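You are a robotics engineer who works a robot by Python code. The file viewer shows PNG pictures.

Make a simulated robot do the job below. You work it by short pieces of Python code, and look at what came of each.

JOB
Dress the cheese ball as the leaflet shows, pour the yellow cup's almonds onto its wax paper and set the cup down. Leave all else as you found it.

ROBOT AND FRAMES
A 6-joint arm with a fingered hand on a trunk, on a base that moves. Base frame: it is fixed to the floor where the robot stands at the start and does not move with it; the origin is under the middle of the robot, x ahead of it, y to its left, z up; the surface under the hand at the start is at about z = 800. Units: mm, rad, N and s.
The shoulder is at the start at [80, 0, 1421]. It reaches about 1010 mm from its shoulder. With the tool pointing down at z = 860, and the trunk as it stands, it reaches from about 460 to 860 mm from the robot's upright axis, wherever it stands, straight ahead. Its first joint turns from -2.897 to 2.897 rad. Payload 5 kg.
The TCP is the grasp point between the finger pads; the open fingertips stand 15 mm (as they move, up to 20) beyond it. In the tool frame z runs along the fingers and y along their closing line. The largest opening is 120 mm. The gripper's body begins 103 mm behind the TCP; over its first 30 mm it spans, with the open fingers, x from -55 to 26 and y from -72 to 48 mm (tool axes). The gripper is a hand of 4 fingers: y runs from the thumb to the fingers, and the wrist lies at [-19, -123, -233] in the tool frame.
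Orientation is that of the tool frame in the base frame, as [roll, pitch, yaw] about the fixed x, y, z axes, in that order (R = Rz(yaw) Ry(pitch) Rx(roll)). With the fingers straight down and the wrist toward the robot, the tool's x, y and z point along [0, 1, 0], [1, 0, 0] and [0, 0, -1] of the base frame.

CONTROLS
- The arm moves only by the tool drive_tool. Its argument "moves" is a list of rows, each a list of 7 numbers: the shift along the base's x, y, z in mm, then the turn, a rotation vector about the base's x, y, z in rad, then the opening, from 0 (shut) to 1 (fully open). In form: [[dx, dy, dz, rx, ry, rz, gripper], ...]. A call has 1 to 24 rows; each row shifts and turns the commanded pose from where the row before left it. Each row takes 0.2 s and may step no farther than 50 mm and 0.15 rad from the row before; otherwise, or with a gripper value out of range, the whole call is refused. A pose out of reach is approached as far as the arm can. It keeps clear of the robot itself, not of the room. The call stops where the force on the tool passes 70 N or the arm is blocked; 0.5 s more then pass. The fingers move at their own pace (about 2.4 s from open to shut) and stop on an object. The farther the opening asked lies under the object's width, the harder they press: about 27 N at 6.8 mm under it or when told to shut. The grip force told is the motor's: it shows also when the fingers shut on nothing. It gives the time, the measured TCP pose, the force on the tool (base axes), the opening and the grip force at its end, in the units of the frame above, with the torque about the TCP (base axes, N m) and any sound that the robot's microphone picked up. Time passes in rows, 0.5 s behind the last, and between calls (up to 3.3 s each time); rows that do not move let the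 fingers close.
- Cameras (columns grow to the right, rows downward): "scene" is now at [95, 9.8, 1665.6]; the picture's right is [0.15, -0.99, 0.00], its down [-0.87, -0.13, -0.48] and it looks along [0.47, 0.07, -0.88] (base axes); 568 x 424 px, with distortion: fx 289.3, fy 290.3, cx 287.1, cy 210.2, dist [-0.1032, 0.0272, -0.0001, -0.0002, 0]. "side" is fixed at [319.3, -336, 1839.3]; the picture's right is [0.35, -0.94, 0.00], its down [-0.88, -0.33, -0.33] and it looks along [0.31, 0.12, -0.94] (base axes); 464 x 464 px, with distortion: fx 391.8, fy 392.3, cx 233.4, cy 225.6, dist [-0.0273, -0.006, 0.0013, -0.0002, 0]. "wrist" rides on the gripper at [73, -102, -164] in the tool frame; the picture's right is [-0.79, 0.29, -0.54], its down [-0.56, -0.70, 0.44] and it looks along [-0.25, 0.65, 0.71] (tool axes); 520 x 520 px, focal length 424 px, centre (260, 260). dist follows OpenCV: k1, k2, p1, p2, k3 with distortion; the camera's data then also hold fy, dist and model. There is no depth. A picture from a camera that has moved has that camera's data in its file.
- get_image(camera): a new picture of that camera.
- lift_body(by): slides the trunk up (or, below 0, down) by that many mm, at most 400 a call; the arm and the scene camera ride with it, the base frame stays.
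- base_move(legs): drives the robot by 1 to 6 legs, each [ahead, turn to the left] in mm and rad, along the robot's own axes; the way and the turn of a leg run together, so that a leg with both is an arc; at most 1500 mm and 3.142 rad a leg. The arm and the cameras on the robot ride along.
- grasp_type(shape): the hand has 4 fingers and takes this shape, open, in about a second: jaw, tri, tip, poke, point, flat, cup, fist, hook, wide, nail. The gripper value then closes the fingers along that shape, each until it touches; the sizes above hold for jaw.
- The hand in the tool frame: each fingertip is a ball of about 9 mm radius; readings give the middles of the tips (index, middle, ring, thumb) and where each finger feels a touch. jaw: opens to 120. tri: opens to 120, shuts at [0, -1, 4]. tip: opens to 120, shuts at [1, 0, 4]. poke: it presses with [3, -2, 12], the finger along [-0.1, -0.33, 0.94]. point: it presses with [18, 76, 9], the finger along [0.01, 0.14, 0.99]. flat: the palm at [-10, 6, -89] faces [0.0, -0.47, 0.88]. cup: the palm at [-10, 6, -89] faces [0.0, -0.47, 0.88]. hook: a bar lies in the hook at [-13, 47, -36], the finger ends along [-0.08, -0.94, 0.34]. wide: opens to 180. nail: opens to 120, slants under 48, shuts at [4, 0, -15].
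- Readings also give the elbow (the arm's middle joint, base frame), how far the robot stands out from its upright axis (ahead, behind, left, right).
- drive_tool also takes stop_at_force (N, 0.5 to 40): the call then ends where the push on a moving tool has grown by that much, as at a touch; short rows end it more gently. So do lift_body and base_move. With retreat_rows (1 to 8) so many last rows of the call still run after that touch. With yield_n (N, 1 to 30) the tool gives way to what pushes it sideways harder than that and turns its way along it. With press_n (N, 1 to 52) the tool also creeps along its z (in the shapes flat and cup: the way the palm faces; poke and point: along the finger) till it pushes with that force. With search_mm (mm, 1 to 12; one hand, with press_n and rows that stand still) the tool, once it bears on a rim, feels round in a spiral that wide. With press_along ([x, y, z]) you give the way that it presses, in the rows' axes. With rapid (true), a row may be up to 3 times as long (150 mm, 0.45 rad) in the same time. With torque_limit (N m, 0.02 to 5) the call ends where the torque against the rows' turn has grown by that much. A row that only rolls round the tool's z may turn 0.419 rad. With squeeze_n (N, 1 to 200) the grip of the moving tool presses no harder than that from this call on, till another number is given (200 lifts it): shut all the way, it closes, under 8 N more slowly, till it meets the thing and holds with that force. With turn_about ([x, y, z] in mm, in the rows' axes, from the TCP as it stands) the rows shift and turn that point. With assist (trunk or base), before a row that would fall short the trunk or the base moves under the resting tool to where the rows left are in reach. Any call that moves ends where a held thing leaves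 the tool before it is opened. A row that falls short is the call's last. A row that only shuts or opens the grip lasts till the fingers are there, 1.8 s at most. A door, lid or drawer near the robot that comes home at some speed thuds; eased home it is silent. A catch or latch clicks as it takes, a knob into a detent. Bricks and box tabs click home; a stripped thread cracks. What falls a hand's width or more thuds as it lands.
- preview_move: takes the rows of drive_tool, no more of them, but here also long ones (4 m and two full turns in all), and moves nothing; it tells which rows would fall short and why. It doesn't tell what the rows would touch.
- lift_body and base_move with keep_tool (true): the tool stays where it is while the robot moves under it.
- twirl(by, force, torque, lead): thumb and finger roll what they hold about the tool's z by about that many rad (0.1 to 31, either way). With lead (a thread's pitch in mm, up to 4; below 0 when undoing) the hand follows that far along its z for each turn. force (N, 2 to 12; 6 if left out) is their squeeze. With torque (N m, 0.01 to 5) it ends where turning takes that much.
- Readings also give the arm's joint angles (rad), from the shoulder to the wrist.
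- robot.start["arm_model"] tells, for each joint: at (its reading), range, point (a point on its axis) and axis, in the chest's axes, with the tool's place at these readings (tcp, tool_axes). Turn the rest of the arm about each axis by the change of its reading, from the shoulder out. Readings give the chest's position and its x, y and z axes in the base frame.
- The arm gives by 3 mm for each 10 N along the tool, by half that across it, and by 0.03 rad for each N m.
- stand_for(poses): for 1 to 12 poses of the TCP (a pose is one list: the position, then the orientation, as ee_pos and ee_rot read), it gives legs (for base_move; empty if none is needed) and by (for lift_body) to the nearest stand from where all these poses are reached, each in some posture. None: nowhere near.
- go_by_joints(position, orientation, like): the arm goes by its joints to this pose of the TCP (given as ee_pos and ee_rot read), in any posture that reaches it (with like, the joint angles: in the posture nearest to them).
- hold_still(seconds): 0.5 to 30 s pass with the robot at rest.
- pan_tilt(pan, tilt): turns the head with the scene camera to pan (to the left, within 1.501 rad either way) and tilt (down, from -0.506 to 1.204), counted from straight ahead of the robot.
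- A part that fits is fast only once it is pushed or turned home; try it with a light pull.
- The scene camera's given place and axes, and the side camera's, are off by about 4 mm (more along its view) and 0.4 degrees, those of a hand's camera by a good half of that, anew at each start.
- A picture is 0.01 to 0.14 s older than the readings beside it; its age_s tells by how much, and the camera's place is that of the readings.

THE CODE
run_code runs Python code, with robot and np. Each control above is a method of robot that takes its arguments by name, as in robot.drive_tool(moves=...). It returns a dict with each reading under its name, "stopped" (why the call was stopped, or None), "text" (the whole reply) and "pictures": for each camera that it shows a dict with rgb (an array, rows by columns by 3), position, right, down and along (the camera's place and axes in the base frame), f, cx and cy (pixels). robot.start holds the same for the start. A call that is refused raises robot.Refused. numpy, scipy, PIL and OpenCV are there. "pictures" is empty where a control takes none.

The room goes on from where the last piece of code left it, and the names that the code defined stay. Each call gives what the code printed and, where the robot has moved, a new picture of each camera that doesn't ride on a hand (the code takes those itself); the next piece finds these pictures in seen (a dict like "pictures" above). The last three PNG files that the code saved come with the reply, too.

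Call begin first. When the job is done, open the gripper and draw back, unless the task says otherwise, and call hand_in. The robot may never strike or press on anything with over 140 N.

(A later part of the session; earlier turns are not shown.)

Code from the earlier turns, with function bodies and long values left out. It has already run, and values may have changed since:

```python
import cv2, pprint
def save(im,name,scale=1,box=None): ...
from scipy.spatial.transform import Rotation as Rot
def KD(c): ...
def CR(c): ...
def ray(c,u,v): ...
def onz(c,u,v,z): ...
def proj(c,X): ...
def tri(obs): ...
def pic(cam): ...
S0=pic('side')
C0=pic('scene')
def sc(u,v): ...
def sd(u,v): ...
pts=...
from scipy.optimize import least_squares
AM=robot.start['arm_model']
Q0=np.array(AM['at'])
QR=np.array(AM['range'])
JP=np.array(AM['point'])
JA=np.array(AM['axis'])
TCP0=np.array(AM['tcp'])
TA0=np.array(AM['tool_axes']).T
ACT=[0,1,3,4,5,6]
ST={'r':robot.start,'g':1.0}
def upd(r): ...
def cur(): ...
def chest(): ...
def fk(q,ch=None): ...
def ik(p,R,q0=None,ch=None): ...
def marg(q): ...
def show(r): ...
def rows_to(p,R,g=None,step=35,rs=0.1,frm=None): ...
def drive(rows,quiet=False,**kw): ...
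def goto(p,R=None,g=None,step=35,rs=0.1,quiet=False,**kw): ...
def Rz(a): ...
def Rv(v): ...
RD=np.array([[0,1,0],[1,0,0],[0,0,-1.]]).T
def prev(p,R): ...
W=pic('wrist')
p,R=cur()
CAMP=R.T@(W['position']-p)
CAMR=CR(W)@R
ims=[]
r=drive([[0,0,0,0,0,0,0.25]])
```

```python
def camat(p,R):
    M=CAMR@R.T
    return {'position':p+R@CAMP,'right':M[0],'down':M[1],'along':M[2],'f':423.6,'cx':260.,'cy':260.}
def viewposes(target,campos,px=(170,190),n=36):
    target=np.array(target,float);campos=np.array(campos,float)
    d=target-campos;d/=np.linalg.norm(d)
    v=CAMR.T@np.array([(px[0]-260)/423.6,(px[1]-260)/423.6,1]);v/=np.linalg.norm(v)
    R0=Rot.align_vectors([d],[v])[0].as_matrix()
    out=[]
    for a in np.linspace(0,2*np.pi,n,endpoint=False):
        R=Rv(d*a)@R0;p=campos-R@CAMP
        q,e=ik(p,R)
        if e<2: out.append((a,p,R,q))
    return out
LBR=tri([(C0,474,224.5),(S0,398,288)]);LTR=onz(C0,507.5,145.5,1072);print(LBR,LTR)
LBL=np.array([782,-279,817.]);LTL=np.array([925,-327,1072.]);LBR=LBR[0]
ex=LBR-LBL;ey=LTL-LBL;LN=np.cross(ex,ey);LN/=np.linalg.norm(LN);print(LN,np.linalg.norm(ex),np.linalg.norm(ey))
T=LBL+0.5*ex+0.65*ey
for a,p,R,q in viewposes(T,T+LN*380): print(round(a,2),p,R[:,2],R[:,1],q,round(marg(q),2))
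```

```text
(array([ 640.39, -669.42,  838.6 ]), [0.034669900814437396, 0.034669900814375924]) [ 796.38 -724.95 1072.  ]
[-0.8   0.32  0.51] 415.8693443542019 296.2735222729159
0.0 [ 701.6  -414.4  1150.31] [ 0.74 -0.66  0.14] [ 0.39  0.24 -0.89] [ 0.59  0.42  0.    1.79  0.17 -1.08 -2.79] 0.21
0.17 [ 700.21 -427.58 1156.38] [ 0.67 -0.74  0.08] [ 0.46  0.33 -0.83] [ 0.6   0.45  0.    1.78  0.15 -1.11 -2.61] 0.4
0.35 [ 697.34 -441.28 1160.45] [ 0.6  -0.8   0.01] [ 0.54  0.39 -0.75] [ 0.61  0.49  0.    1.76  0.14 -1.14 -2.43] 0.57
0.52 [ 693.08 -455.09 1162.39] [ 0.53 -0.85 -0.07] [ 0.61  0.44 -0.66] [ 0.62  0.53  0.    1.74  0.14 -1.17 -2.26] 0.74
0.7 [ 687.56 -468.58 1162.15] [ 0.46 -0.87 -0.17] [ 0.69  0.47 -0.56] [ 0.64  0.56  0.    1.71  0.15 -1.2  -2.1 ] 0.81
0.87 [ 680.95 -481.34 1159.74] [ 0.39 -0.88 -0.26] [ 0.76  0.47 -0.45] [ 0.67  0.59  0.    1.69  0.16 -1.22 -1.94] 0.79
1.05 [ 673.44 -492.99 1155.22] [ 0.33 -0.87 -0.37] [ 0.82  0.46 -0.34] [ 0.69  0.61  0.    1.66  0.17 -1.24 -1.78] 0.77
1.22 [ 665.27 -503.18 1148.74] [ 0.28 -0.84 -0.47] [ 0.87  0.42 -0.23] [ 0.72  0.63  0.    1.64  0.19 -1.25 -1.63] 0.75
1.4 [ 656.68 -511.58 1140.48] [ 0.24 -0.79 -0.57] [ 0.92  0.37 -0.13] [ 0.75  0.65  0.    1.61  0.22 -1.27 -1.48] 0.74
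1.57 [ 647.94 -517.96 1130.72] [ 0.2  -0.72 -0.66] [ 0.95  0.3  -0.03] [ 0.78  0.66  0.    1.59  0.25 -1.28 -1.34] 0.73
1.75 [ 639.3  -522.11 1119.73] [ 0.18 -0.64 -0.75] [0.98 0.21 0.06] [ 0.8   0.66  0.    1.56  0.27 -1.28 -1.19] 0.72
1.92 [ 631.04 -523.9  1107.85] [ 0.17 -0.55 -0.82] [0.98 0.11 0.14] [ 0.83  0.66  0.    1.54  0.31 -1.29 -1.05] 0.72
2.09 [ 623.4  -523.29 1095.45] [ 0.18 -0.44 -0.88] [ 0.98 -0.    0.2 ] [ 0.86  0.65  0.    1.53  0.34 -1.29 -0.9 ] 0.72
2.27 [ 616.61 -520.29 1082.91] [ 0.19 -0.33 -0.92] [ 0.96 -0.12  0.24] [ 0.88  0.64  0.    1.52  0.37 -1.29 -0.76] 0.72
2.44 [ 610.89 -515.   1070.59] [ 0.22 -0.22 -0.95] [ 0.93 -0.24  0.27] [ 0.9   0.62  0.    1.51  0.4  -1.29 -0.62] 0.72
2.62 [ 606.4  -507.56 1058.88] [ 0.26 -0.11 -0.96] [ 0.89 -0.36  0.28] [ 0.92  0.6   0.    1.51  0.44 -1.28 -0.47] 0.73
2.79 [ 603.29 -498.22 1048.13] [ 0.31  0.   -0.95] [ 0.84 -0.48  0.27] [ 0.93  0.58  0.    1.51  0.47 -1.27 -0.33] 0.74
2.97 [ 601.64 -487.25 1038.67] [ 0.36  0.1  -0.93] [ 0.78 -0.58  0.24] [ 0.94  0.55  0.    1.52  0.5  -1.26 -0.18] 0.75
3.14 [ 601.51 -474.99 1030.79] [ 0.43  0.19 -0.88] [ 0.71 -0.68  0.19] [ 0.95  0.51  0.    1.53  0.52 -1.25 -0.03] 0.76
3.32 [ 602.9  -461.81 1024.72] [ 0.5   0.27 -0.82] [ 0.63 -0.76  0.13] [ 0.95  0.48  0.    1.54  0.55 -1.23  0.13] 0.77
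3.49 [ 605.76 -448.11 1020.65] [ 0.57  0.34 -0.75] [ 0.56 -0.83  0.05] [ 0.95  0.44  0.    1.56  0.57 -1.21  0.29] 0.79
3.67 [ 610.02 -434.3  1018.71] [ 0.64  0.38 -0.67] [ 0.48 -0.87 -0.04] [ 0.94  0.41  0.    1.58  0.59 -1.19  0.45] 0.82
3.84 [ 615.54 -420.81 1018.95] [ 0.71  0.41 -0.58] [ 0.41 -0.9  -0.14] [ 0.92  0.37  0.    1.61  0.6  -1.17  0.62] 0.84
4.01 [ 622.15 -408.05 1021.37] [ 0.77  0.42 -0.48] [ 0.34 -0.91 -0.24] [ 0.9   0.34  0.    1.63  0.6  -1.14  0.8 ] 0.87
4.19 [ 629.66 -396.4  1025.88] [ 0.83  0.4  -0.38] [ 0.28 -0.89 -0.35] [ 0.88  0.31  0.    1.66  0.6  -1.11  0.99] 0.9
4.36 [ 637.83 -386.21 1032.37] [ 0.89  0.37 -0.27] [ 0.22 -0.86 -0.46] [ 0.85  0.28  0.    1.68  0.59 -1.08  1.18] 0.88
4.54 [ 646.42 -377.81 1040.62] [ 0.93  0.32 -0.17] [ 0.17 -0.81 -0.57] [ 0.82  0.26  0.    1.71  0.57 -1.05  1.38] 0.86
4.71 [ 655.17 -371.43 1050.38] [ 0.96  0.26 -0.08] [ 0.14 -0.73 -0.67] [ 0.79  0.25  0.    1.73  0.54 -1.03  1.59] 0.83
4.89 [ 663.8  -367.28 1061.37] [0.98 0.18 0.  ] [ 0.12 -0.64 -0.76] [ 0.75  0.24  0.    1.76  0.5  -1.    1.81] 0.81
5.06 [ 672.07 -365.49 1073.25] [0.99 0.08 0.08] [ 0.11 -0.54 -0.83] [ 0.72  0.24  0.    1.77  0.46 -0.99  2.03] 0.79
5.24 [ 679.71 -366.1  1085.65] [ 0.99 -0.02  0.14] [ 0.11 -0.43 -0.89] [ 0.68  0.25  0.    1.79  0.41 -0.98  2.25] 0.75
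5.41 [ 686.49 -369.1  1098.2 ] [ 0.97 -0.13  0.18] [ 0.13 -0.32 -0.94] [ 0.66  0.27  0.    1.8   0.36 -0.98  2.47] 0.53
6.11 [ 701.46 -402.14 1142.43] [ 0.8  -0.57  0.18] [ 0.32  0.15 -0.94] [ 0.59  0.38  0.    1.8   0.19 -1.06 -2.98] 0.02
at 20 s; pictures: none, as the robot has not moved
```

```python
a,p,R,q=[v for v in viewposes(T,T+LN*380) if abs(v[0]-2.44)<0.02][0]
goto([570,-100,1090],RD,quiet=True)
goto(p,R)
W=pic('wrist');save(W,'a.png',2)
def rectify(W,O,e1,e2,w,h,s=3):
    # O top-left, e1 right, e2 down (unit), w,h mm
    U,V=np.meshgrid(np.arange(int(w*s))/s,np.arange(int(h*s))/s)
    X=O+U[...,None]*e1+V[...,None]*e2
    uv=proj(W,X.reshape(-1,3)).reshape(U.shape+(2,)).astype(np.float32)
    return cv2.remap(np.asarray(W['rgb'],np.uint8),uv[...,0],uv[...,1],cv2.INTER_CUBIC)
e1=ex/np.linalg.norm(ex);e2=np.cross(e1,LN);print(e1,e2)
save(rectify(W,LTL-20*e1-20*e2,e1,e2,460,340,2.6),'b.png')
```

```text
pos [613.6, -511.0, 1070.3] rot [2.861, 0.158, 1.273] F [-0.4, 0.2, 0.2] M [-0.03, 0.0, 0.0] open 29.8 gf 0.1 q [0.894, 0.618, 0.0, 1.515, 0.4, -1.278, -0.616] stop None
    {"joints allow a turn about the tool's z of": [2.793, -1.571]}
[-0.34 -0.94  0.05] [-0.49  0.13 -0.86]
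at 25 s; pictures: scene, side, a.png, b.png
```

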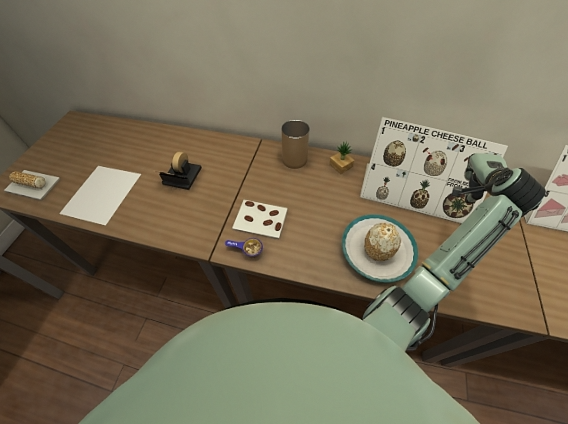

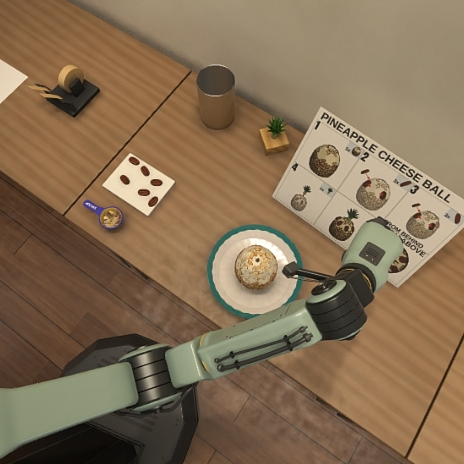

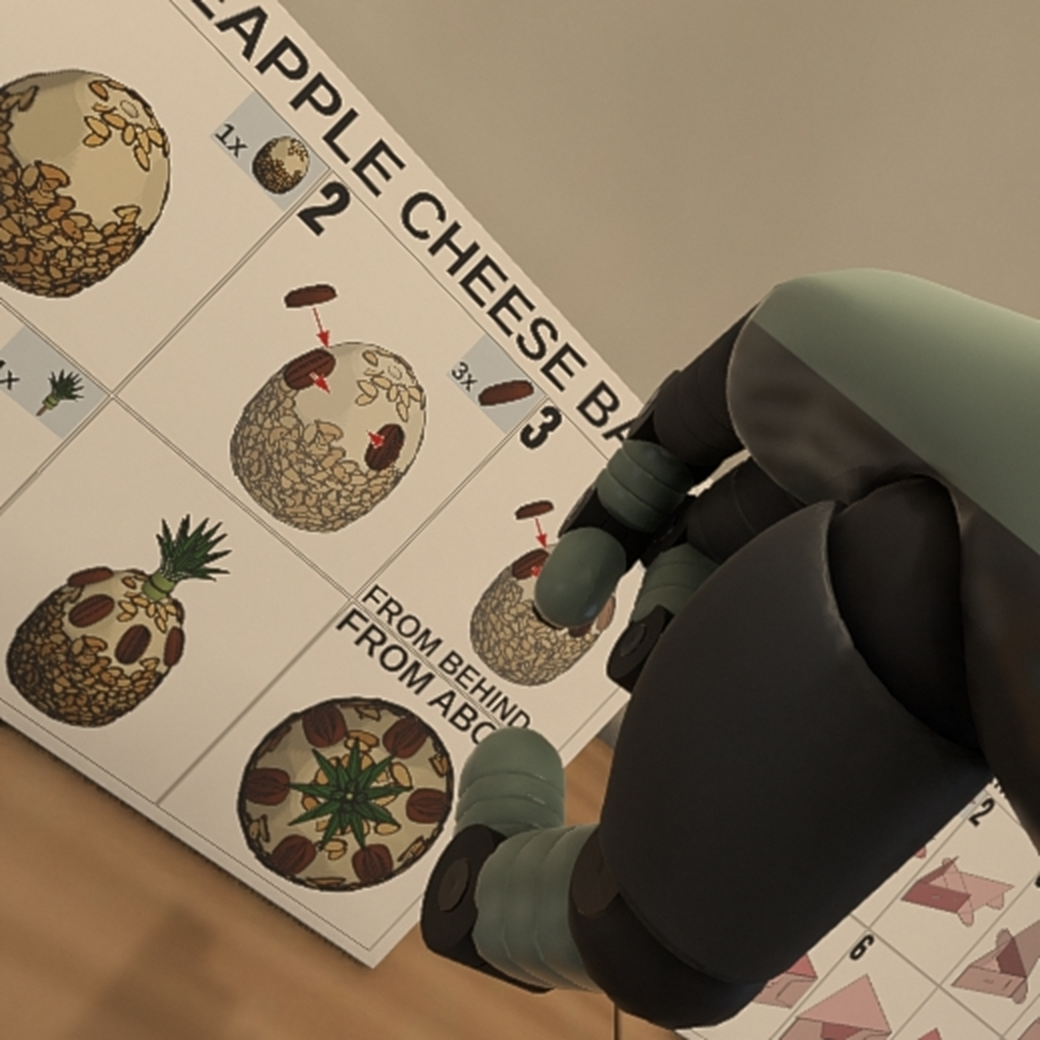

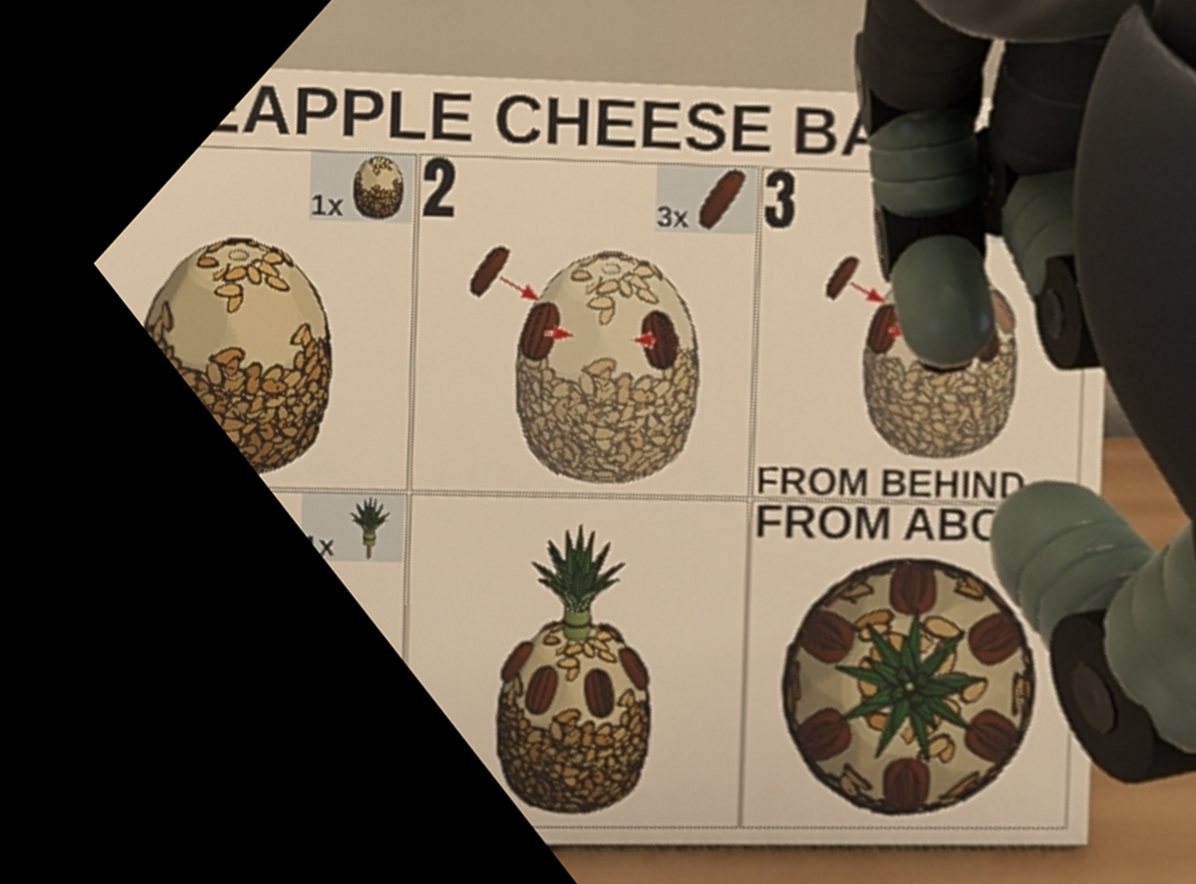

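```python
Rview=R.copy()
def lookpose(target,R,dist,px=(150,190)):
    v=CAMR.T@np.array([(px[0]-260)/423.6,(px[1]-260)/423.6,1]);v/=np.linalg.norm(v)
    return np.array(target)-R@v*dist-R@CAMP
LO=LTL-20*e1-20*e2
def LP(u,v): return LO+u/2.6*e1+v/2.6*e2
outs=[]
for (u,v) in [(940,330),(590,330),(240,330),(240,660),(575,660),(910,680)]:
    t=LP(u,v);p=lookpose(t,Rview,300 if v<500 else 330)
    print(p,(p-LTL)@LN)
```

```text
[ 628.02 -679.   1042.31] 110.4419305736307
[ 673.86 -552.63 1035.32] 110.44193057363073
[ 719.7  -426.25 1028.32] 110.44193057363067
[ 633.14 -401.03  935.31] 140.41265276308846
[ 589.27 -521.99  942.  ] 140.41265276308857
[ 541.59 -641.94  942.08] 140.41265276308854
at 25 s; pictures: none, as the robot has not moved
```

```python
outs=[];LW=[]
for (u,v) in [(940,330),(590,330),(240,330)]:
    t=LP(u,v);p=lookpose(t,Rview,300,px=(150,150))
    print(p,(p-LTL)@LN)
    goto(p,Rview,quiet=True)
    W=pic('wrist');LW.append(W)
    outs.append(rectify(W,t-70*e1-75*e2,e1,e2,140,270,3.6))
save(np.hstack(outs),'a.png')
```

```text
[ 613.23 -692.73 1025.46] 109.33899026162078
[ 659.07 -566.35 1018.47] 109.33899026162081
[ 704.91 -439.97 1011.48] 109.33899026162076
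at 30 s; pictures: scene, side, a.png
```

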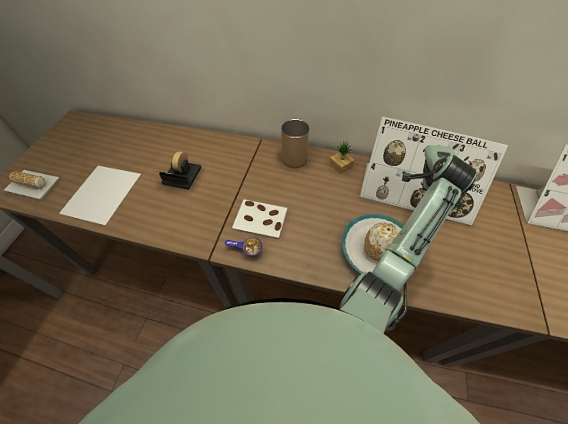

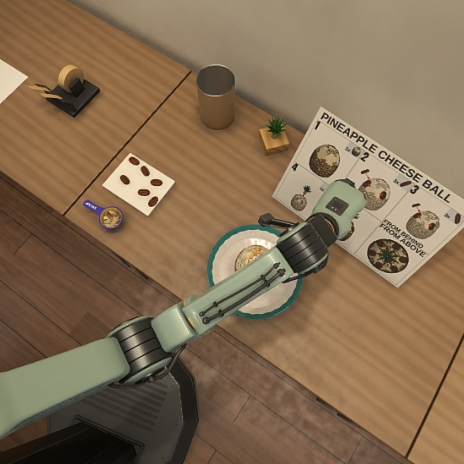

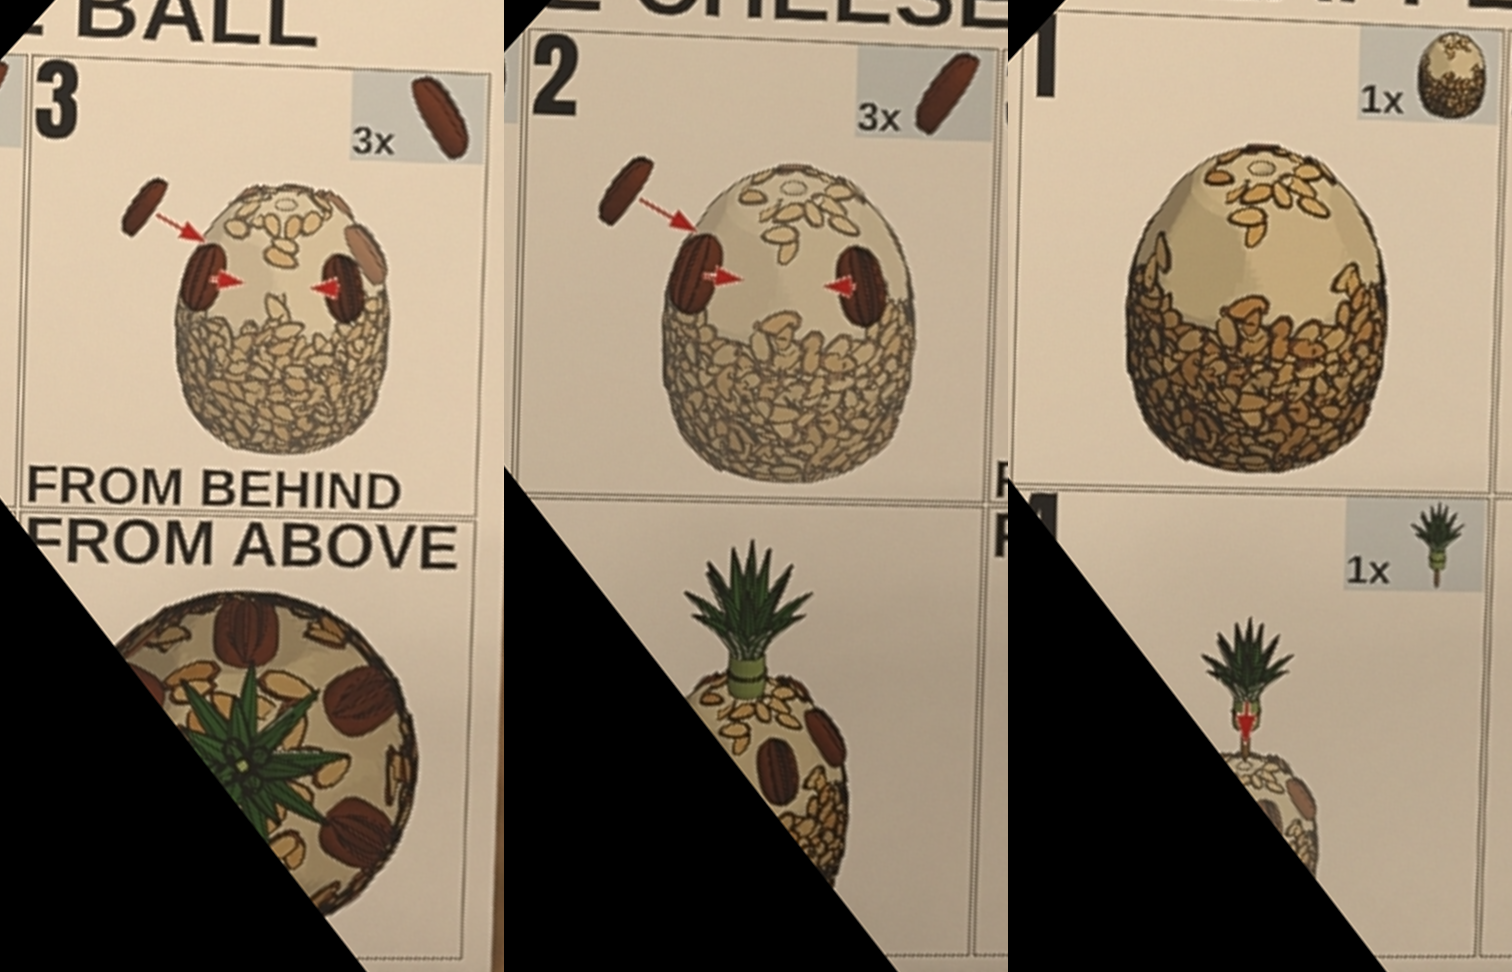

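```python
B=np.array([557,-307,900.])
def handpts(p,R):
    # rough points of hand, wrist and camera, tool frame
    L=np.array([[0,30,0],[0,-30,0],[0,65,-40],[0,-60,-50],[0,0,-100],[-40,30,-60],[0,-60,-150],[-19,-123,-233],[73,-102,-164]],float)
    return p+L@R.T
cands={}
for az in range(0,360,45):
  for el in (35,60):
    d=np.array([np.cos(np.radians(az))*np.cos(np.radians(el)),np.sin(np.radians(az))*np.cos(np.radians(el)),np.sin(np.radians(el))])
    best=None
    for a,p,R,q in viewposes(B,B+d*300,px=(160,170),n=18):
        H=handpts(p,R)
        if H[:,2].min()<960 or marg(q)<0.15: continue
        cl=np.linalg.norm(H-B,axis=1).min(); lf=((H-LTL)@LN).min()
        cost=np.abs(q-np.array([0.6,0.4,0,1.8,0,-1.5,0])).sum()
        if lf>60 and (best is None or cost<best[0]): best=(cost,p,R,q,cl,lf)
    if best: cands[(az,el)]=best; print(az,el,best[1],best[2][:,2],best[3],round(best[4]),round(best[5]))
```

```text
45 60 [ 599.47 -352.46 1034.07] [-0.82 -0.5  -0.28] [ 0.35  1.09  0.    0.46 -0.61 -1.82 -0.83] 128 168
90 35 [ 516.49 -260.63 1034.36] [-0.7  -0.61 -0.37] [ 0.11  0.41  0.    1.65 -1.09 -1.85 -0.49] 128 260
90 60 [ 590.91 -324.27 1042.81] [-0.44 -0.83 -0.35] [ 0.26  0.62  0.    1.44 -0.68 -1.85 -1.34] 128 204
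135 35 [ 425.81 -306.97  968.06] [-0.09 -0.42 -0.9 ] [ 0.59 -0.1   0.    2.27 -0.26 -1.34 -0.29] 128 323
135 60 [ 502.65 -353.1  1029.48] [-0.36 -0.56 -0.74] [ 0.53  0.4   0.    1.93 -0.27 -1.85 -1.01] 128 257
180 35 [ 479.29 -395.19  989.6 ] [ 0.31 -0.52 -0.8 ] [ 0.99  0.18  0.    1.99  0.62 -1.47 -1.53] 128 277
180 60 [ 517.29 -397.47 1009.92] [-0.1  -0.47 -0.88] [ 0.77  0.48  0.    1.78  0.22 -1.83 -1.31] 128 247
225 35 [ 559.35 -435.22  973.47] [ 0.46 -0.11 -0.88] [ 1.    0.69  0.    1.13  0.9  -1.78 -2.07] 128 208
at 30 s; pictures: none, as the robot has not moved
```

```python
def viamove(p,R,zs=1080,quiet=True,**kw):
    p0,R0=cur()
    z=max(zs,p0[2],p[2])
    rows=rows_to([p0[0],p0[1],z],R0)
    rows+=rows_to([p[0],p[1],z],R,frm=(np.array([p0[0],p0[1],z]),R0))
    rows+=rows_to(p,R,frm=(np.array([p[0],p[1],z]),R))
    return drive(rows,quiet,**kw)
def upright(W,center,size=260,scale=3):
    # re-render about a 3D point with up = +z
    d=np.array(center)-W['position'];D=np.linalg.norm(d);d/=D
    r=np.cross(d,[0,0,1.]);r/=np.linalg.norm(r);dn=np.cross(d,r)
    return rectify(W,np.array(center)-r*size/2-dn*size/2,r,dn,size,size,scale)
BV={}
goto([640,-470,1060],Rview,quiet=True)
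for k in [(225,35),(180,35),(180,60),(135,35)]:
    _,p,R,q,_,_=cands[k]
    r=viamove(p,R,zs=1040);print(r['ee_pos'],r['stopped'],r['elbow'])
    BV[k]=pic('wrist')
ims=[upright(BV[k],B-[0,0,10],180,3.3) for k in BV]
save(np.vstack([np.hstack(ims[:2]),np.hstack(ims[2:])]),'a.png')
save(BV[(180,60)],'b.png',2)
```

```text
[557.4, -437.1, 973.2] None [233.7, -241.9, 1127.1]
[480.7, -393.9, 989.7] None [140.0, -92.0, 1026.0]
[517.5, -399.9, 1009.5] None [237.3, -155.6, 1077.4]
[425.7, -305.4, 967.3] None [76.4, -1.1, 1008.6]
at 44 s; pictures: scene, side, a.png, b.png
```

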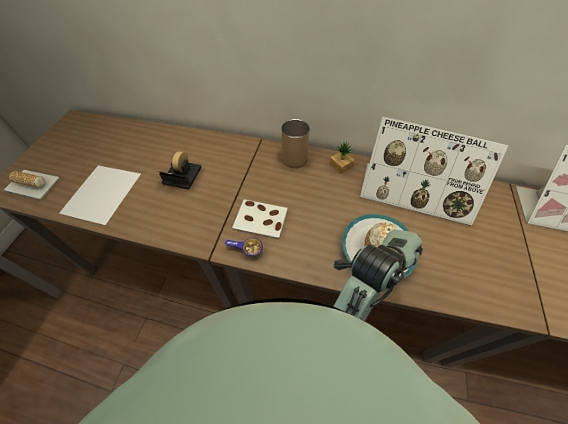

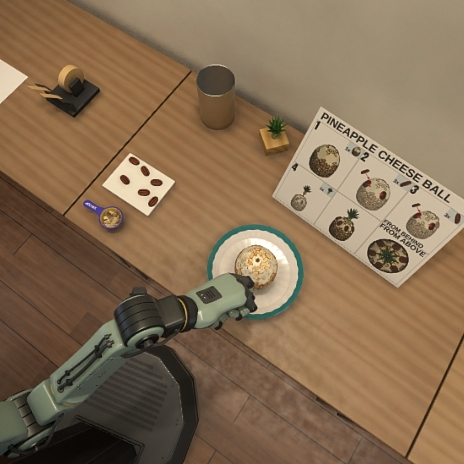

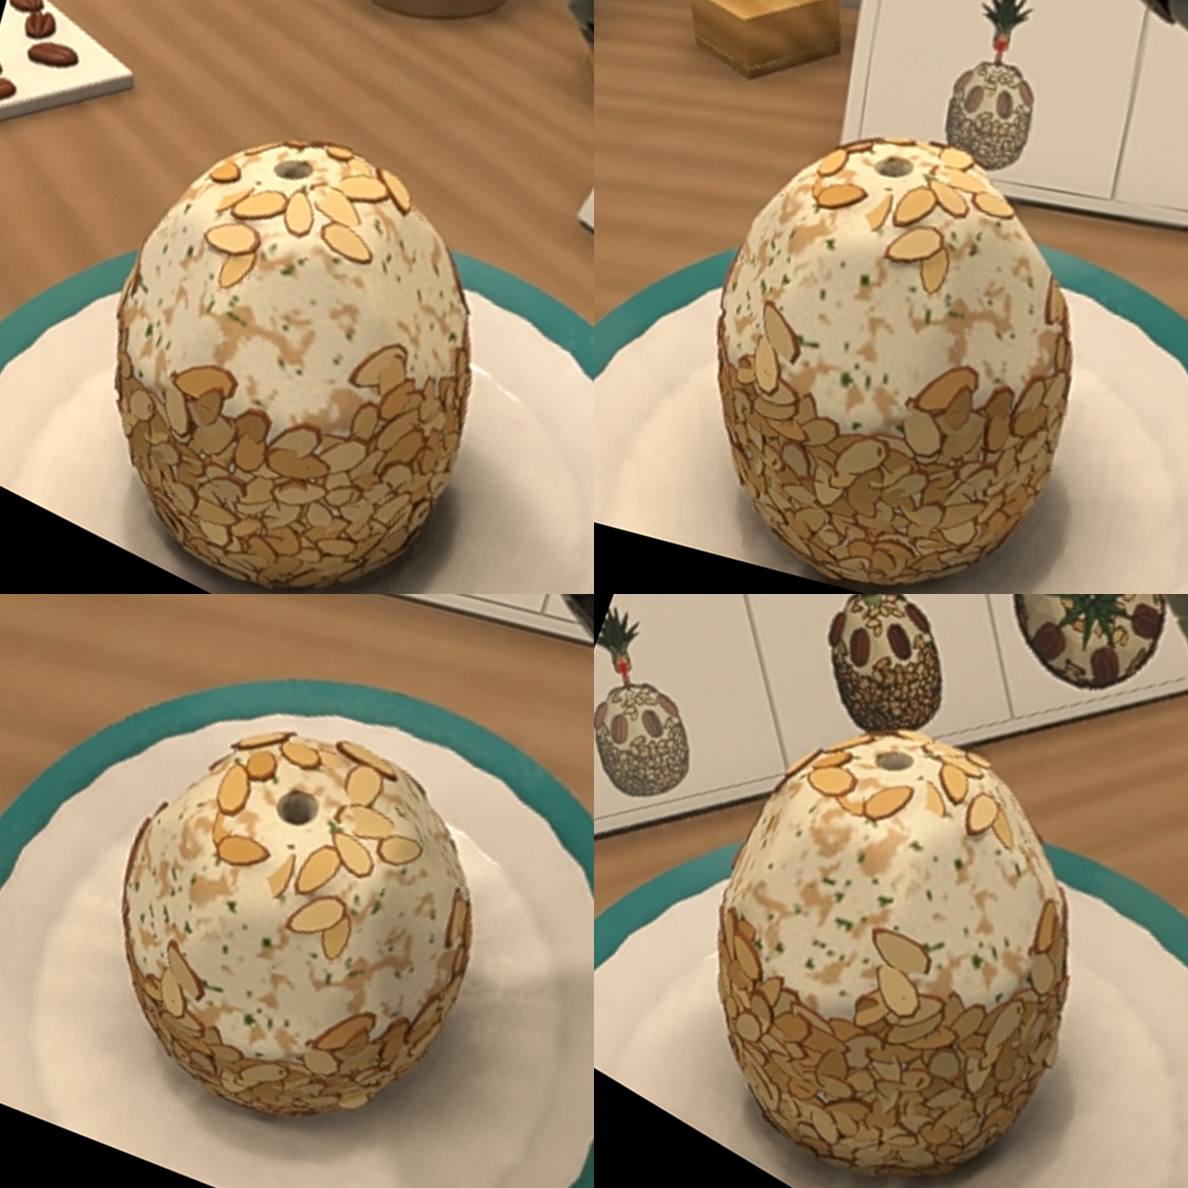

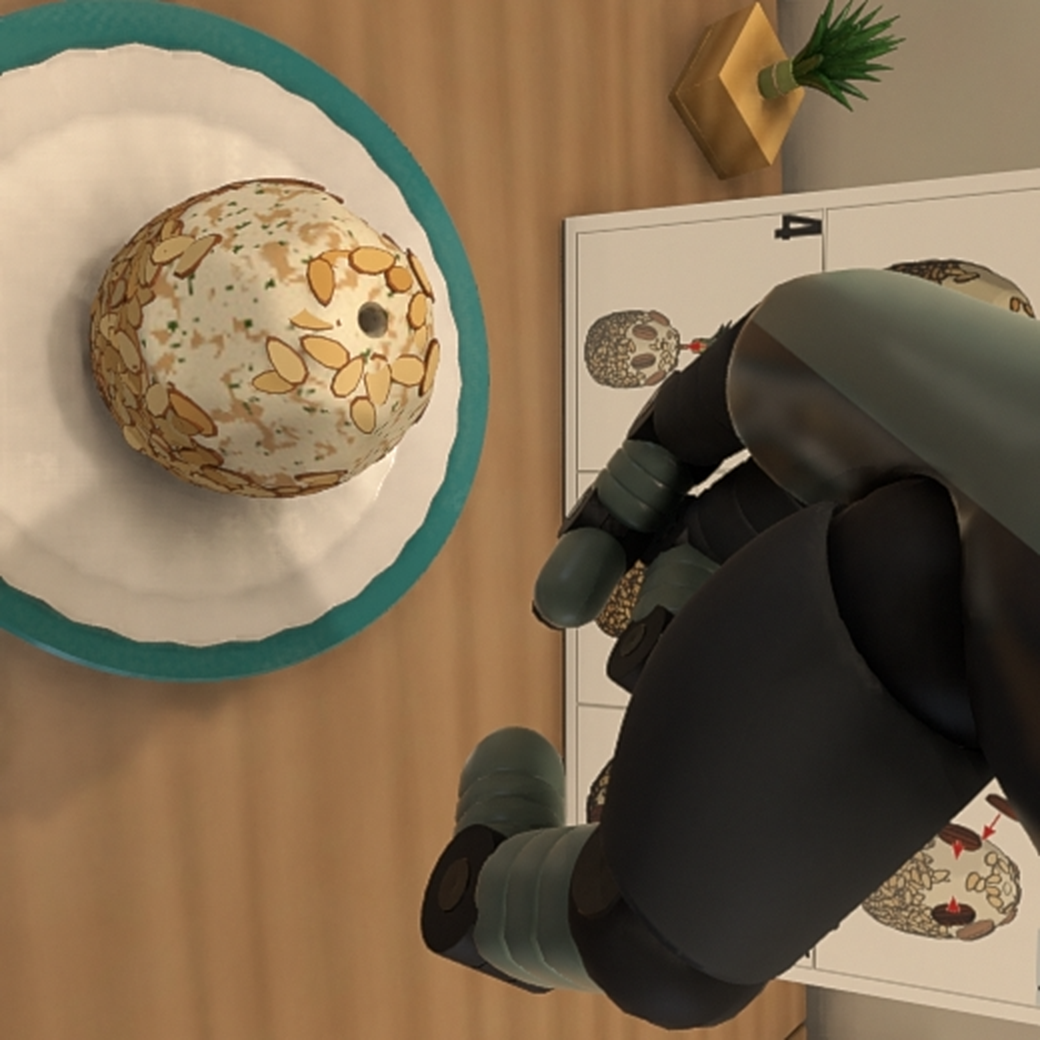

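```python
sift=cv2.SIFT_create(contrastThreshold=0.015)
def feats(W,center,size=150,scale=4):
    d=np.array(center)-W['position'];D=np.linalg.norm(d);d/=D
    r=np.cross(d,[0,0,1.]);r/=np.linalg.norm(r);dn=np.cross(d,r)
    O=np.array(center)-r*size/2-dn*size/2
    im=rectify(W,O,r,dn,size,size,scale)
    kp,de=sift.detectAndCompute(cv2.cvtColor(im,cv2.COLOR_RGB2GRAY),None)
    X=np.array([O+k.pt[0]/scale*r+k.pt[1]/scale*dn for k in kp])
    return proj(W,X),de
def matchall(Ws,center,tol=1.5,size=150):
    F=[feats(W,center,size) for W in Ws];out=[]
    bf=cv2.BFMatcher()
    for i in range(len(Ws)):
        for j in range(i+1,len(Ws)):
            n=0;es=[]
            for m,m2 in bf.knnMatch(F[i][1],F[j][1],k=2):
                if m.distance<0.8*m2.distance:
                    a=F[i][0][m.queryIdx];b=F[j][0][m.trainIdx]
                    X,e=tri([(Ws[i],*a),(Ws[j],*b)])
                    if e[0]<tol and np.linalg.norm(X-center)<size*0.6: out.append((i,j,a,b,X));n+=1;es.append(e[0])
            print(i,j,n,np.median(es) if es else None)
    return out
Ws=list(BV.values())
MM=matchall(Ws,B)
import matplotlib; matplotlib.use('Agg'); import matplotlib.pyplot as plt
X=np.array([m[4] for m in MM])
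fig,ax=plt.subplots(1,2,figsize=(13,7))
ax[0].scatter(X[:,0],X[:,1],c=X[:,2],s=8);ax[0].axis('equal');ax[0].grid()
ax[1].scatter(np.hypot(X[:,0]-557,X[:,1]+307),X[:,2],c=np.degrees(np.arctan2(X[:,1]+307,X[:,0]-557))%360,s=8);ax[1].axis('equal');ax[1].grid()
plt.savefig('a.png',dpi=85)
```

```text
0 1 126 0.42379277135878096
0 2 67 0.8648784565543087
0 3 19 0.5058691051748606
1 2 210 0.41349359455011275
1 3 148 0.07628285184963199
2 3 92 0.49077534407752477
Traceback (most recent call last):
  File "code14", line 26, in <module>
    import matplotlib; matplotlib.use('Agg'); import matplotlib.pyplot as plt
    ^^^^^^^^^^^^^^^^^
ModuleNotFoundError: No module named 'matplotlib'
at 44 s; pictures: none, as the robot has not moved
```

```python
DEL=np.zeros(6)
def fix(W,d=None):
    d=DEL if d is None else d
    M=CR(W.get('raw',W));P=np.array(W.get('raw',W)['position'],float)
    M2=Rv(d[3:])@M
    o=dict(W);o['raw']=W.get('raw',W);o['position']=P+M.T@d[:3];o['right'],o['down'],o['along']=M2
    return o
def rays(W,uv):
    uv=np.atleast_2d(uv);v=np.c_[(uv[:,0]-W['cx'])/W['f'],(uv[:,1]-W['cy'])/W['f'],np.ones(len(uv))]@CR(W)
    return v/np.linalg.norm(v,axis=1)[:,None]
def epires(Ws,MM):
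    res=[]
    I=np.array([[m[0],m[1]] for m in MM]);A=np.array([m[2] for m in MM]);Bb=np.array([m[3] for m in MM])
    for i,j in sorted(set(map(tuple,I))):
        k=(I[:,0]==i)&(I[:,1]==j)
        a=rays(Ws[i],A[k]);b=rays(Ws[j],Bb[k]);n=np.cross(a,b);n/=np.linalg.norm(n,axis=1)[:,None]
        res.append(n@(Ws[j]['position']-Ws[i]['position']))
    return np.concatenate(res)
for pp in [(0,0),(0.5,0.5),(-0.5,-0.5)]:
    MM2=[(i,j,a+pp,b+pp,X) for i,j,a,b,X in MM]
    s=least_squares(lambda d:np.r_[epires([fix(W,d) for W in Ws],MM2)/0.4,d[:3]/2.0*3,d[3:]/0.004*3],np.zeros(6),loss='soft_l1')
    print(pp,s.x[:3],s.x[3:]*1000,np.median(np.abs(epires([fix(W,s.x) for W in Ws],MM2))))
def plot(sets,name,size=700):
    ims=[]
    for (x,y) in sets:
        im=np.full((size,size,3),255,np.uint8)
        c=np.array([(x.max()+x.min())/2,(y.max()+y.min())/2]);s=size/(max(np.ptp(x),np.ptp(y))+20)
        f=lambda a,b:(int(size/2+(a-c[0])*s),int(size/2-(b-c[1])*s))
        for g in range(int(c[0]-100)//10*10,int(c[0]+100),10):
            cv2.line(im,f(g,c[1]-200),f(g,c[1]+200),(220,220,220));cv2.putText(im,str(g),(f(g,0)[0],size-5),0,0.35,(0,0,0))
        for g in range(int(c[1]-100)//10*10,int(c[1]+100),10):
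            cv2.line(im,f(c[0]-200,g),f(c[0]+200,g),(220,220,220));cv2.putText(im,str(g),(2,f(0,g)[1]),0,0.35,(0,0,0))
        for a,b in zip(x,y): cv2.circle(im,f(a,b),2,(200,0,0),-1)
        ims.append(im)
    save(np.hstack(ims),name)
plot([(X[:,0],X[:,1]),(np.hypot(X[:,0]-557,X[:,1]+307),X[:,2])],'a.png')
```

```text
(0, 0) [ -8.35 -15.91  22.91] [46.54 -2.3  -0.11] 0.5013641344525892
(0.5, 0.5) [ -8.65 -15.93  23.36] [45.28 -2.03 -0.13] 0.49984175133357156
(-0.5, -0.5) [ -8.06 -15.9   22.48] [47.77 -2.63 -0.09] 0.502832413962617
Traceback (most recent call last):
  File "code15", line 37, in <module>
    plot([(X[:,0],X[:,1]),(np.hypot(X[:,0]-557,X[:,1]+307),X[:,2])],'a.png')
           ^
NameError: name 'X' is not defined
at 44 s; pictures: none, as the robot has not moved
```

```python
def still(t=0.5): return upd(robot.hold_still(seconds=t))
def wp(t=0.6):
    still(t); W=pic('wrist'); W['tool']=cur(); return W
BV={}
for k in [(135,35),(180,35),(225,35),(180,60),(135,60)]:
    _,p,R,q,_,_=cands[k]
    r=viamove(p,R,zs=1040);print(k,p,r['ee_pos'],r['ee_rot'])
    for i in range(2): r=still(0.6);print('   ',r['ee_pos'],r['ee_rot'],r['chest position'])
    BV[k]=wp()
Ws=list(BV.values())
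MM=matchall(Ws,B)
X=np.array([m[4] for m in MM])
plot([(X[:,0],X[:,1]),(np.hypot(X[:,0]-557,X[:,1]+307),X[:,2])],'a.png')
```

```text
(135, 35) [ 425.81 -306.97  968.06] [426.8, -307.2, 965.8] [2.995, 0.427, 1.036]
    [426.7, -307.2, 965.7] [2.994, 0.426, 1.037] [-0.1, -0.4, 1419.0]
    [426.8, -307.2, 965.7] [2.994, 0.426, 1.037] [-0.1, -0.5, 1419.0]
(180, 35) [ 479.29 -395.19  989.6 ] [477.8, -394.4, 991.8] [3.095, 0.645, 2.033]
    [477.8, -394.2, 992.1] [3.096, 0.645, 2.032] [-0.1, -0.6, 1419.0]
    [477.8, -394.1, 992.2] [3.096, 0.645, 2.032] [-0.1, -0.6, 1419.0]
(225, 35) [ 559.35 -435.22  973.47] [562.0, -433.7, 972.9] [3.023, 0.483, 2.661]
    [561.8, -433.7, 972.7] [3.023, 0.484, 2.661] [-0.1, -0.5, 1419.0]
    [561.8, -433.7, 972.7] [3.023, 0.484, 2.661] [0.0, -0.6, 1419.0]
(180, 60) [ 517.29 -397.47 1009.92] [516.0, -400.6, 1010.9] [-2.798, 0.36, 2.161]
    [516.0, -400.5, 1011.3] [-2.799, 0.362, 2.163] [0.0, -0.6, 1419.0]
    [516.1, -400.4, 1011.4] [-2.799, 0.362, 2.163] [0.0, -0.6, 1419.0]
(135, 60) [ 502.65 -353.1  1029.48] [503.1, -351.7, 1027.8] [-2.59, 0.524, 1.877]
    [503.2, -351.5, 1027.9] [-2.592, 0.524, 1.878] [-0.1, -0.6, 1419.0]
    [503.3, -351.4, 1027.9] [-2.592, 0.524, 1.878] [0.0, -0.5, 1419.0]
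0 1 154 0.6490373168429899
0 2 17 1.2944158660244114
0 3 83 1.2469766309195767
0 4 211 1.0365440164525592
1 2 126 0.3259103106493454
1 3 213 0.5602686182272492
1 4 84 0.36385244801020844
2 3 71 0.0901138433779426
2 4 5 0.9026482896391975
3 4 165 0.8807334597466998
at 65 s; pictures: scene, side, a.png
```

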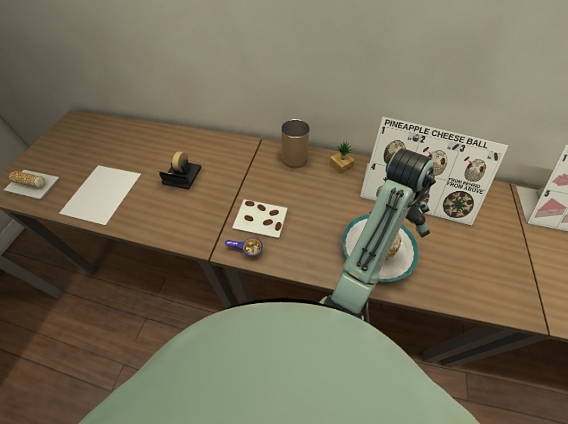

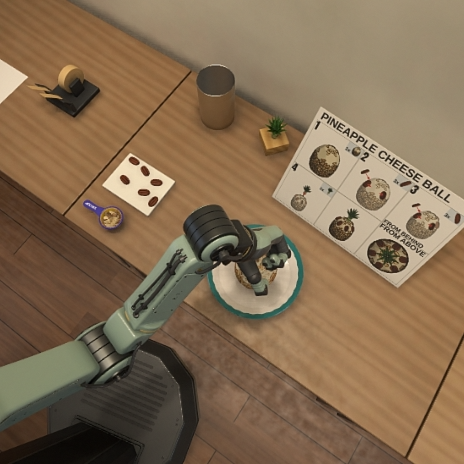

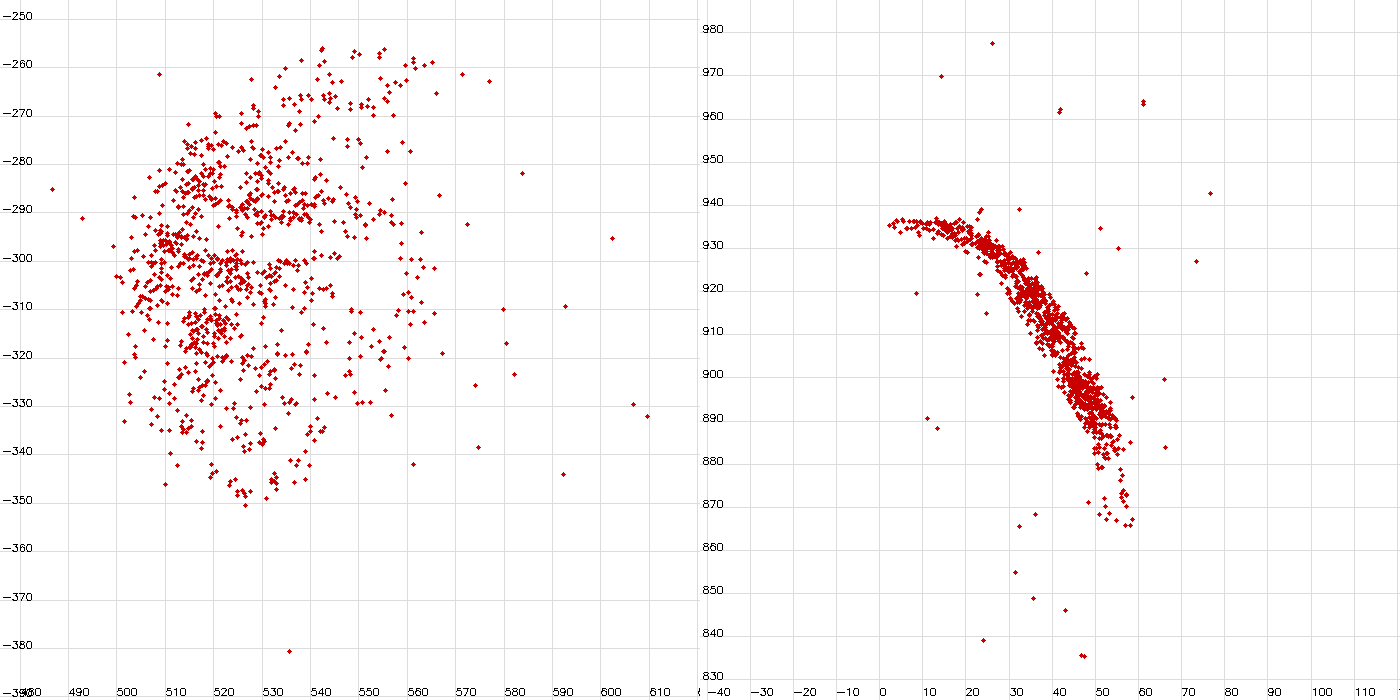

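```python
def ba(Ws,MM,sp=0.7,sr=0.002,he=True):
    n=len(Ws)
    def cams(x): return [fix(W,DEL+x[:6]+x[6+6*i:12+6*i]) for i,W in enumerate(Ws)]
    def f(x):
        pv=x[6:].reshape(n,6)
        return np.r_[epires(cams(x),MM)/0.25*0.3,x[:3]/(2.0 if he else 0.3),x[3:6]/(0.004 if he else 0.0005),(pv[:,:3]/sp).ravel(),(pv[:,3:]/sr).ravel()]
    s=least_squares(f,np.zeros(6+6*n),x_scale=np.tile([1,1,1,.002,.002,.002],n+1))
    return s.x,cams(s.x)
MM=matchall(Ws,B,tol=2.5)
MMg=MM
for it in range(3):
    x,Wc=ba(Ws,MMg)
    e=np.array([tri([(Wc[i],*a),(Wc[j],*b)])[1][0]*2 for i,j,a,b,_ in MM])
    MMg=[m for m,ee in zip(MM,e) if ee<[1.2,0.6,0.5][it]]
    print(len(MMg),np.median(e))
print((x.reshape(-1,6)*[1,1,1,1000,1000,1000]))
X=np.array([tri([(Wc[i],*a),(Wc[j],*b)])[0] for i,j,a,b,_ in MMg])
ims=[upright(W,[555,-307,935],40,8) for W in Wc]
for im in ims:
    cv2.line(im,(160,0),(160,320),(255,0,0));cv2.line(im,(0,160),(320,160),(255,0,0))
save(np.hstack(ims),'a.png')
```

```text
0 1 163 0.653015759201865
0 2 21 1.3580265721200298
0 3 84 1.2483799296998712
0 4 214 1.036782706204408
1 2 129 0.32626995882737486
1 3 214 0.5607723606150261
1 4 86 0.36600787921370787
2 3 77 0.09651963813948328
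2 4 8 1.1059277301080237
3 4 167 0.881047506729084
1101 0.14343313978178424
1074 0.08704425683984433
1064 0.08240291965158997
[[ 1.12  0.76  0.88  2.52  0.05 -1.29]
 [ 0.36  0.52  0.3   0.84 -0.84 -0.32]
 [-0.31 -0.48  0.54 -0.31  0.43 -1.04]
 [ 0.18  0.18 -0.22  0.23 -0.1   0.13]
 [ 0.34  0.15  0.1   0.6  -0.74  0.44]
 [-0.44 -0.27 -0.61 -0.73  1.26  0.47]]
at 65 s; pictures: a.png
```

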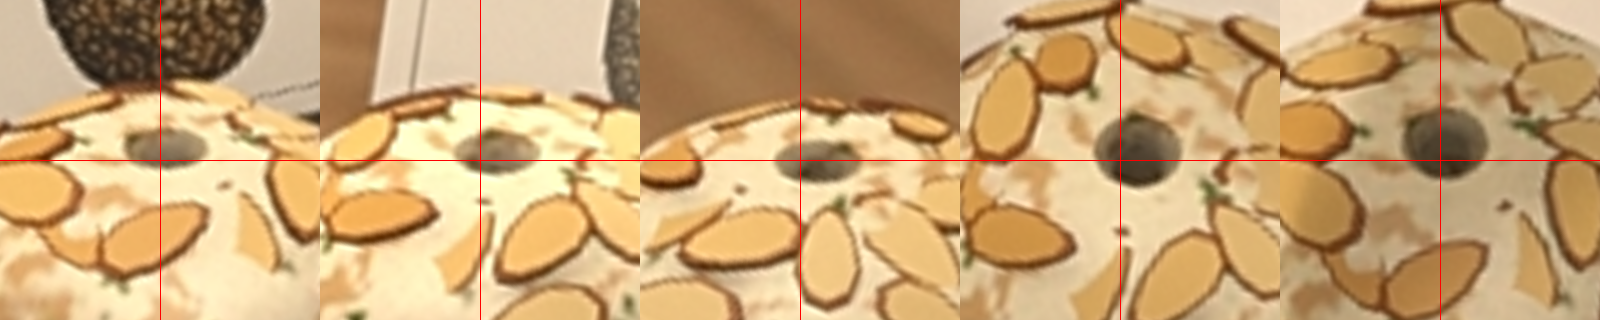

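```python
def uppt(W,center,size,scale,u,v):
    d=np.array(center)-W['position'];d/=np.linalg.norm(d)
    r=np.cross(d,[0,0,1.]);r/=np.linalg.norm(r);dn=np.cross(d,r)
    P=np.array(center)+r*(u/scale-size/2)+dn*(v/scale-size/2)
    return (W,*proj(W,P)[0])
hp=[(166,148),(497-320,152),(817-640,160),(1137-960,150),(1446-1280,144)]
HOLE,e=tri([uppt(W,[555,-307,935],40,8,*h) for W,h in zip(Wc,hp)]);print(HOLE,e)
k=(X[:,2]>889)&(X[:,2]<918)
Xf=X[k]
def hexres(p,Xf):
    cx,cy,a0,el,d=p
    az=np.arctan2(Xf[:,1]-cy,Xf[:,0]-cx);i=np.round((az-a0)/(np.pi/3));a=a0+i*np.pi/3
    rr=(Xf[:,0]-cx)*np.cos(a)+(Xf[:,1]-cy)*np.sin(a);t=-(Xf[:,0]-cx)*np.sin(a)+(Xf[:,1]-cy)*np.cos(a)
    return (rr-d)*np.cos(el)+(Xf[:,2]-905)*np.sin(el),t,i
p0=np.array([HOLE[0],HOLE[1],np.radians(168.5),0.47,41])
for it in range(3):
    _,t,i=hexres(p0,Xf);Xs=Xf[np.abs(t)<14]
    s=least_squares(lambda p:hexres(p,Xs)[0],p0,loss='soft_l1',f_scale=0.3);p0=s.x
print(p0,np.degrees(p0[2:4]),np.median(np.abs(s.fun)),len(Xs))
res,t,i=hexres(p0,Xs)
for ii in set(i):
    Y=Xs[(i==ii)&(np.abs(res)<1)];c=Y.mean(0);n=np.linalg.svd(Y-c)[2][2];n*=np.sign(n[2]);print(ii,len(Y),c,np.degrees(np.arctan2(n[1],n[0]))%360,np.degrees(np.arcsin(n[2])))
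HEX=p0.copy()
def facet(k,z=905):
    cx,cy,a0,el,d=HEX;a=a0+k*np.pi/3
    er=np.array([np.cos(a),np.sin(a),0]);n=er*np.cos(el)+np.array([0,0,np.sin(el)]);up=-er*np.sin(el)+np.array([0,0,np.cos(el)])
    c=np.array([cx,cy,905])+er*d+up*(z-905)/np.cos(el)
    return c,n,up,np.cross(up,n)
ims=[]
for k,W in [(-1,Wc[0]),(0,Wc[1]),(1,Wc[2])]:
    c,n,up,rt=facet(k);im=rectify(W,c-35*rt+45*up,rt,-up,70,90,7)
    cv2.ellipse(im,(245,315),(70,126),0,0,360,(255,0,0),1);ims.append(im)
save(np.hstack(ims),'a.png')
res,t,i=hexres(HEX,X);kk=np.abs(t)<8
plot([(t[np.abs(X[:,2]-905)<8],res[np.abs(X[:,2]-905)<8]),(res[kk],X[kk,2])],'b.png')
```

```text
[ 556.02 -309.08  935.52] [0.029715606545654593, 0.09057348251096771, 0.05796814969567087, 0.1731475365587478, 0.14227322923123129]
[ 556.38 -309.21    2.9     0.52   41.56] [166.21  29.84] 0.10182344009568212 391
-0.0 234 [ 514.7  -297.27  901.91] 166.0547428317653 29.721706701814234
-6.0 31 [ 514.3  -312.08  907.31] 164.52622536942246 29.72634288485826
-5.0 73 [ 526.29 -340.04  902.34] 226.3506345879601 30.08019594035082
-1.0 53 [ 544.29 -268.07  902.68] 106.04509547928593 29.703334501035297
at 65 s; pictures: a.png, b.png
```

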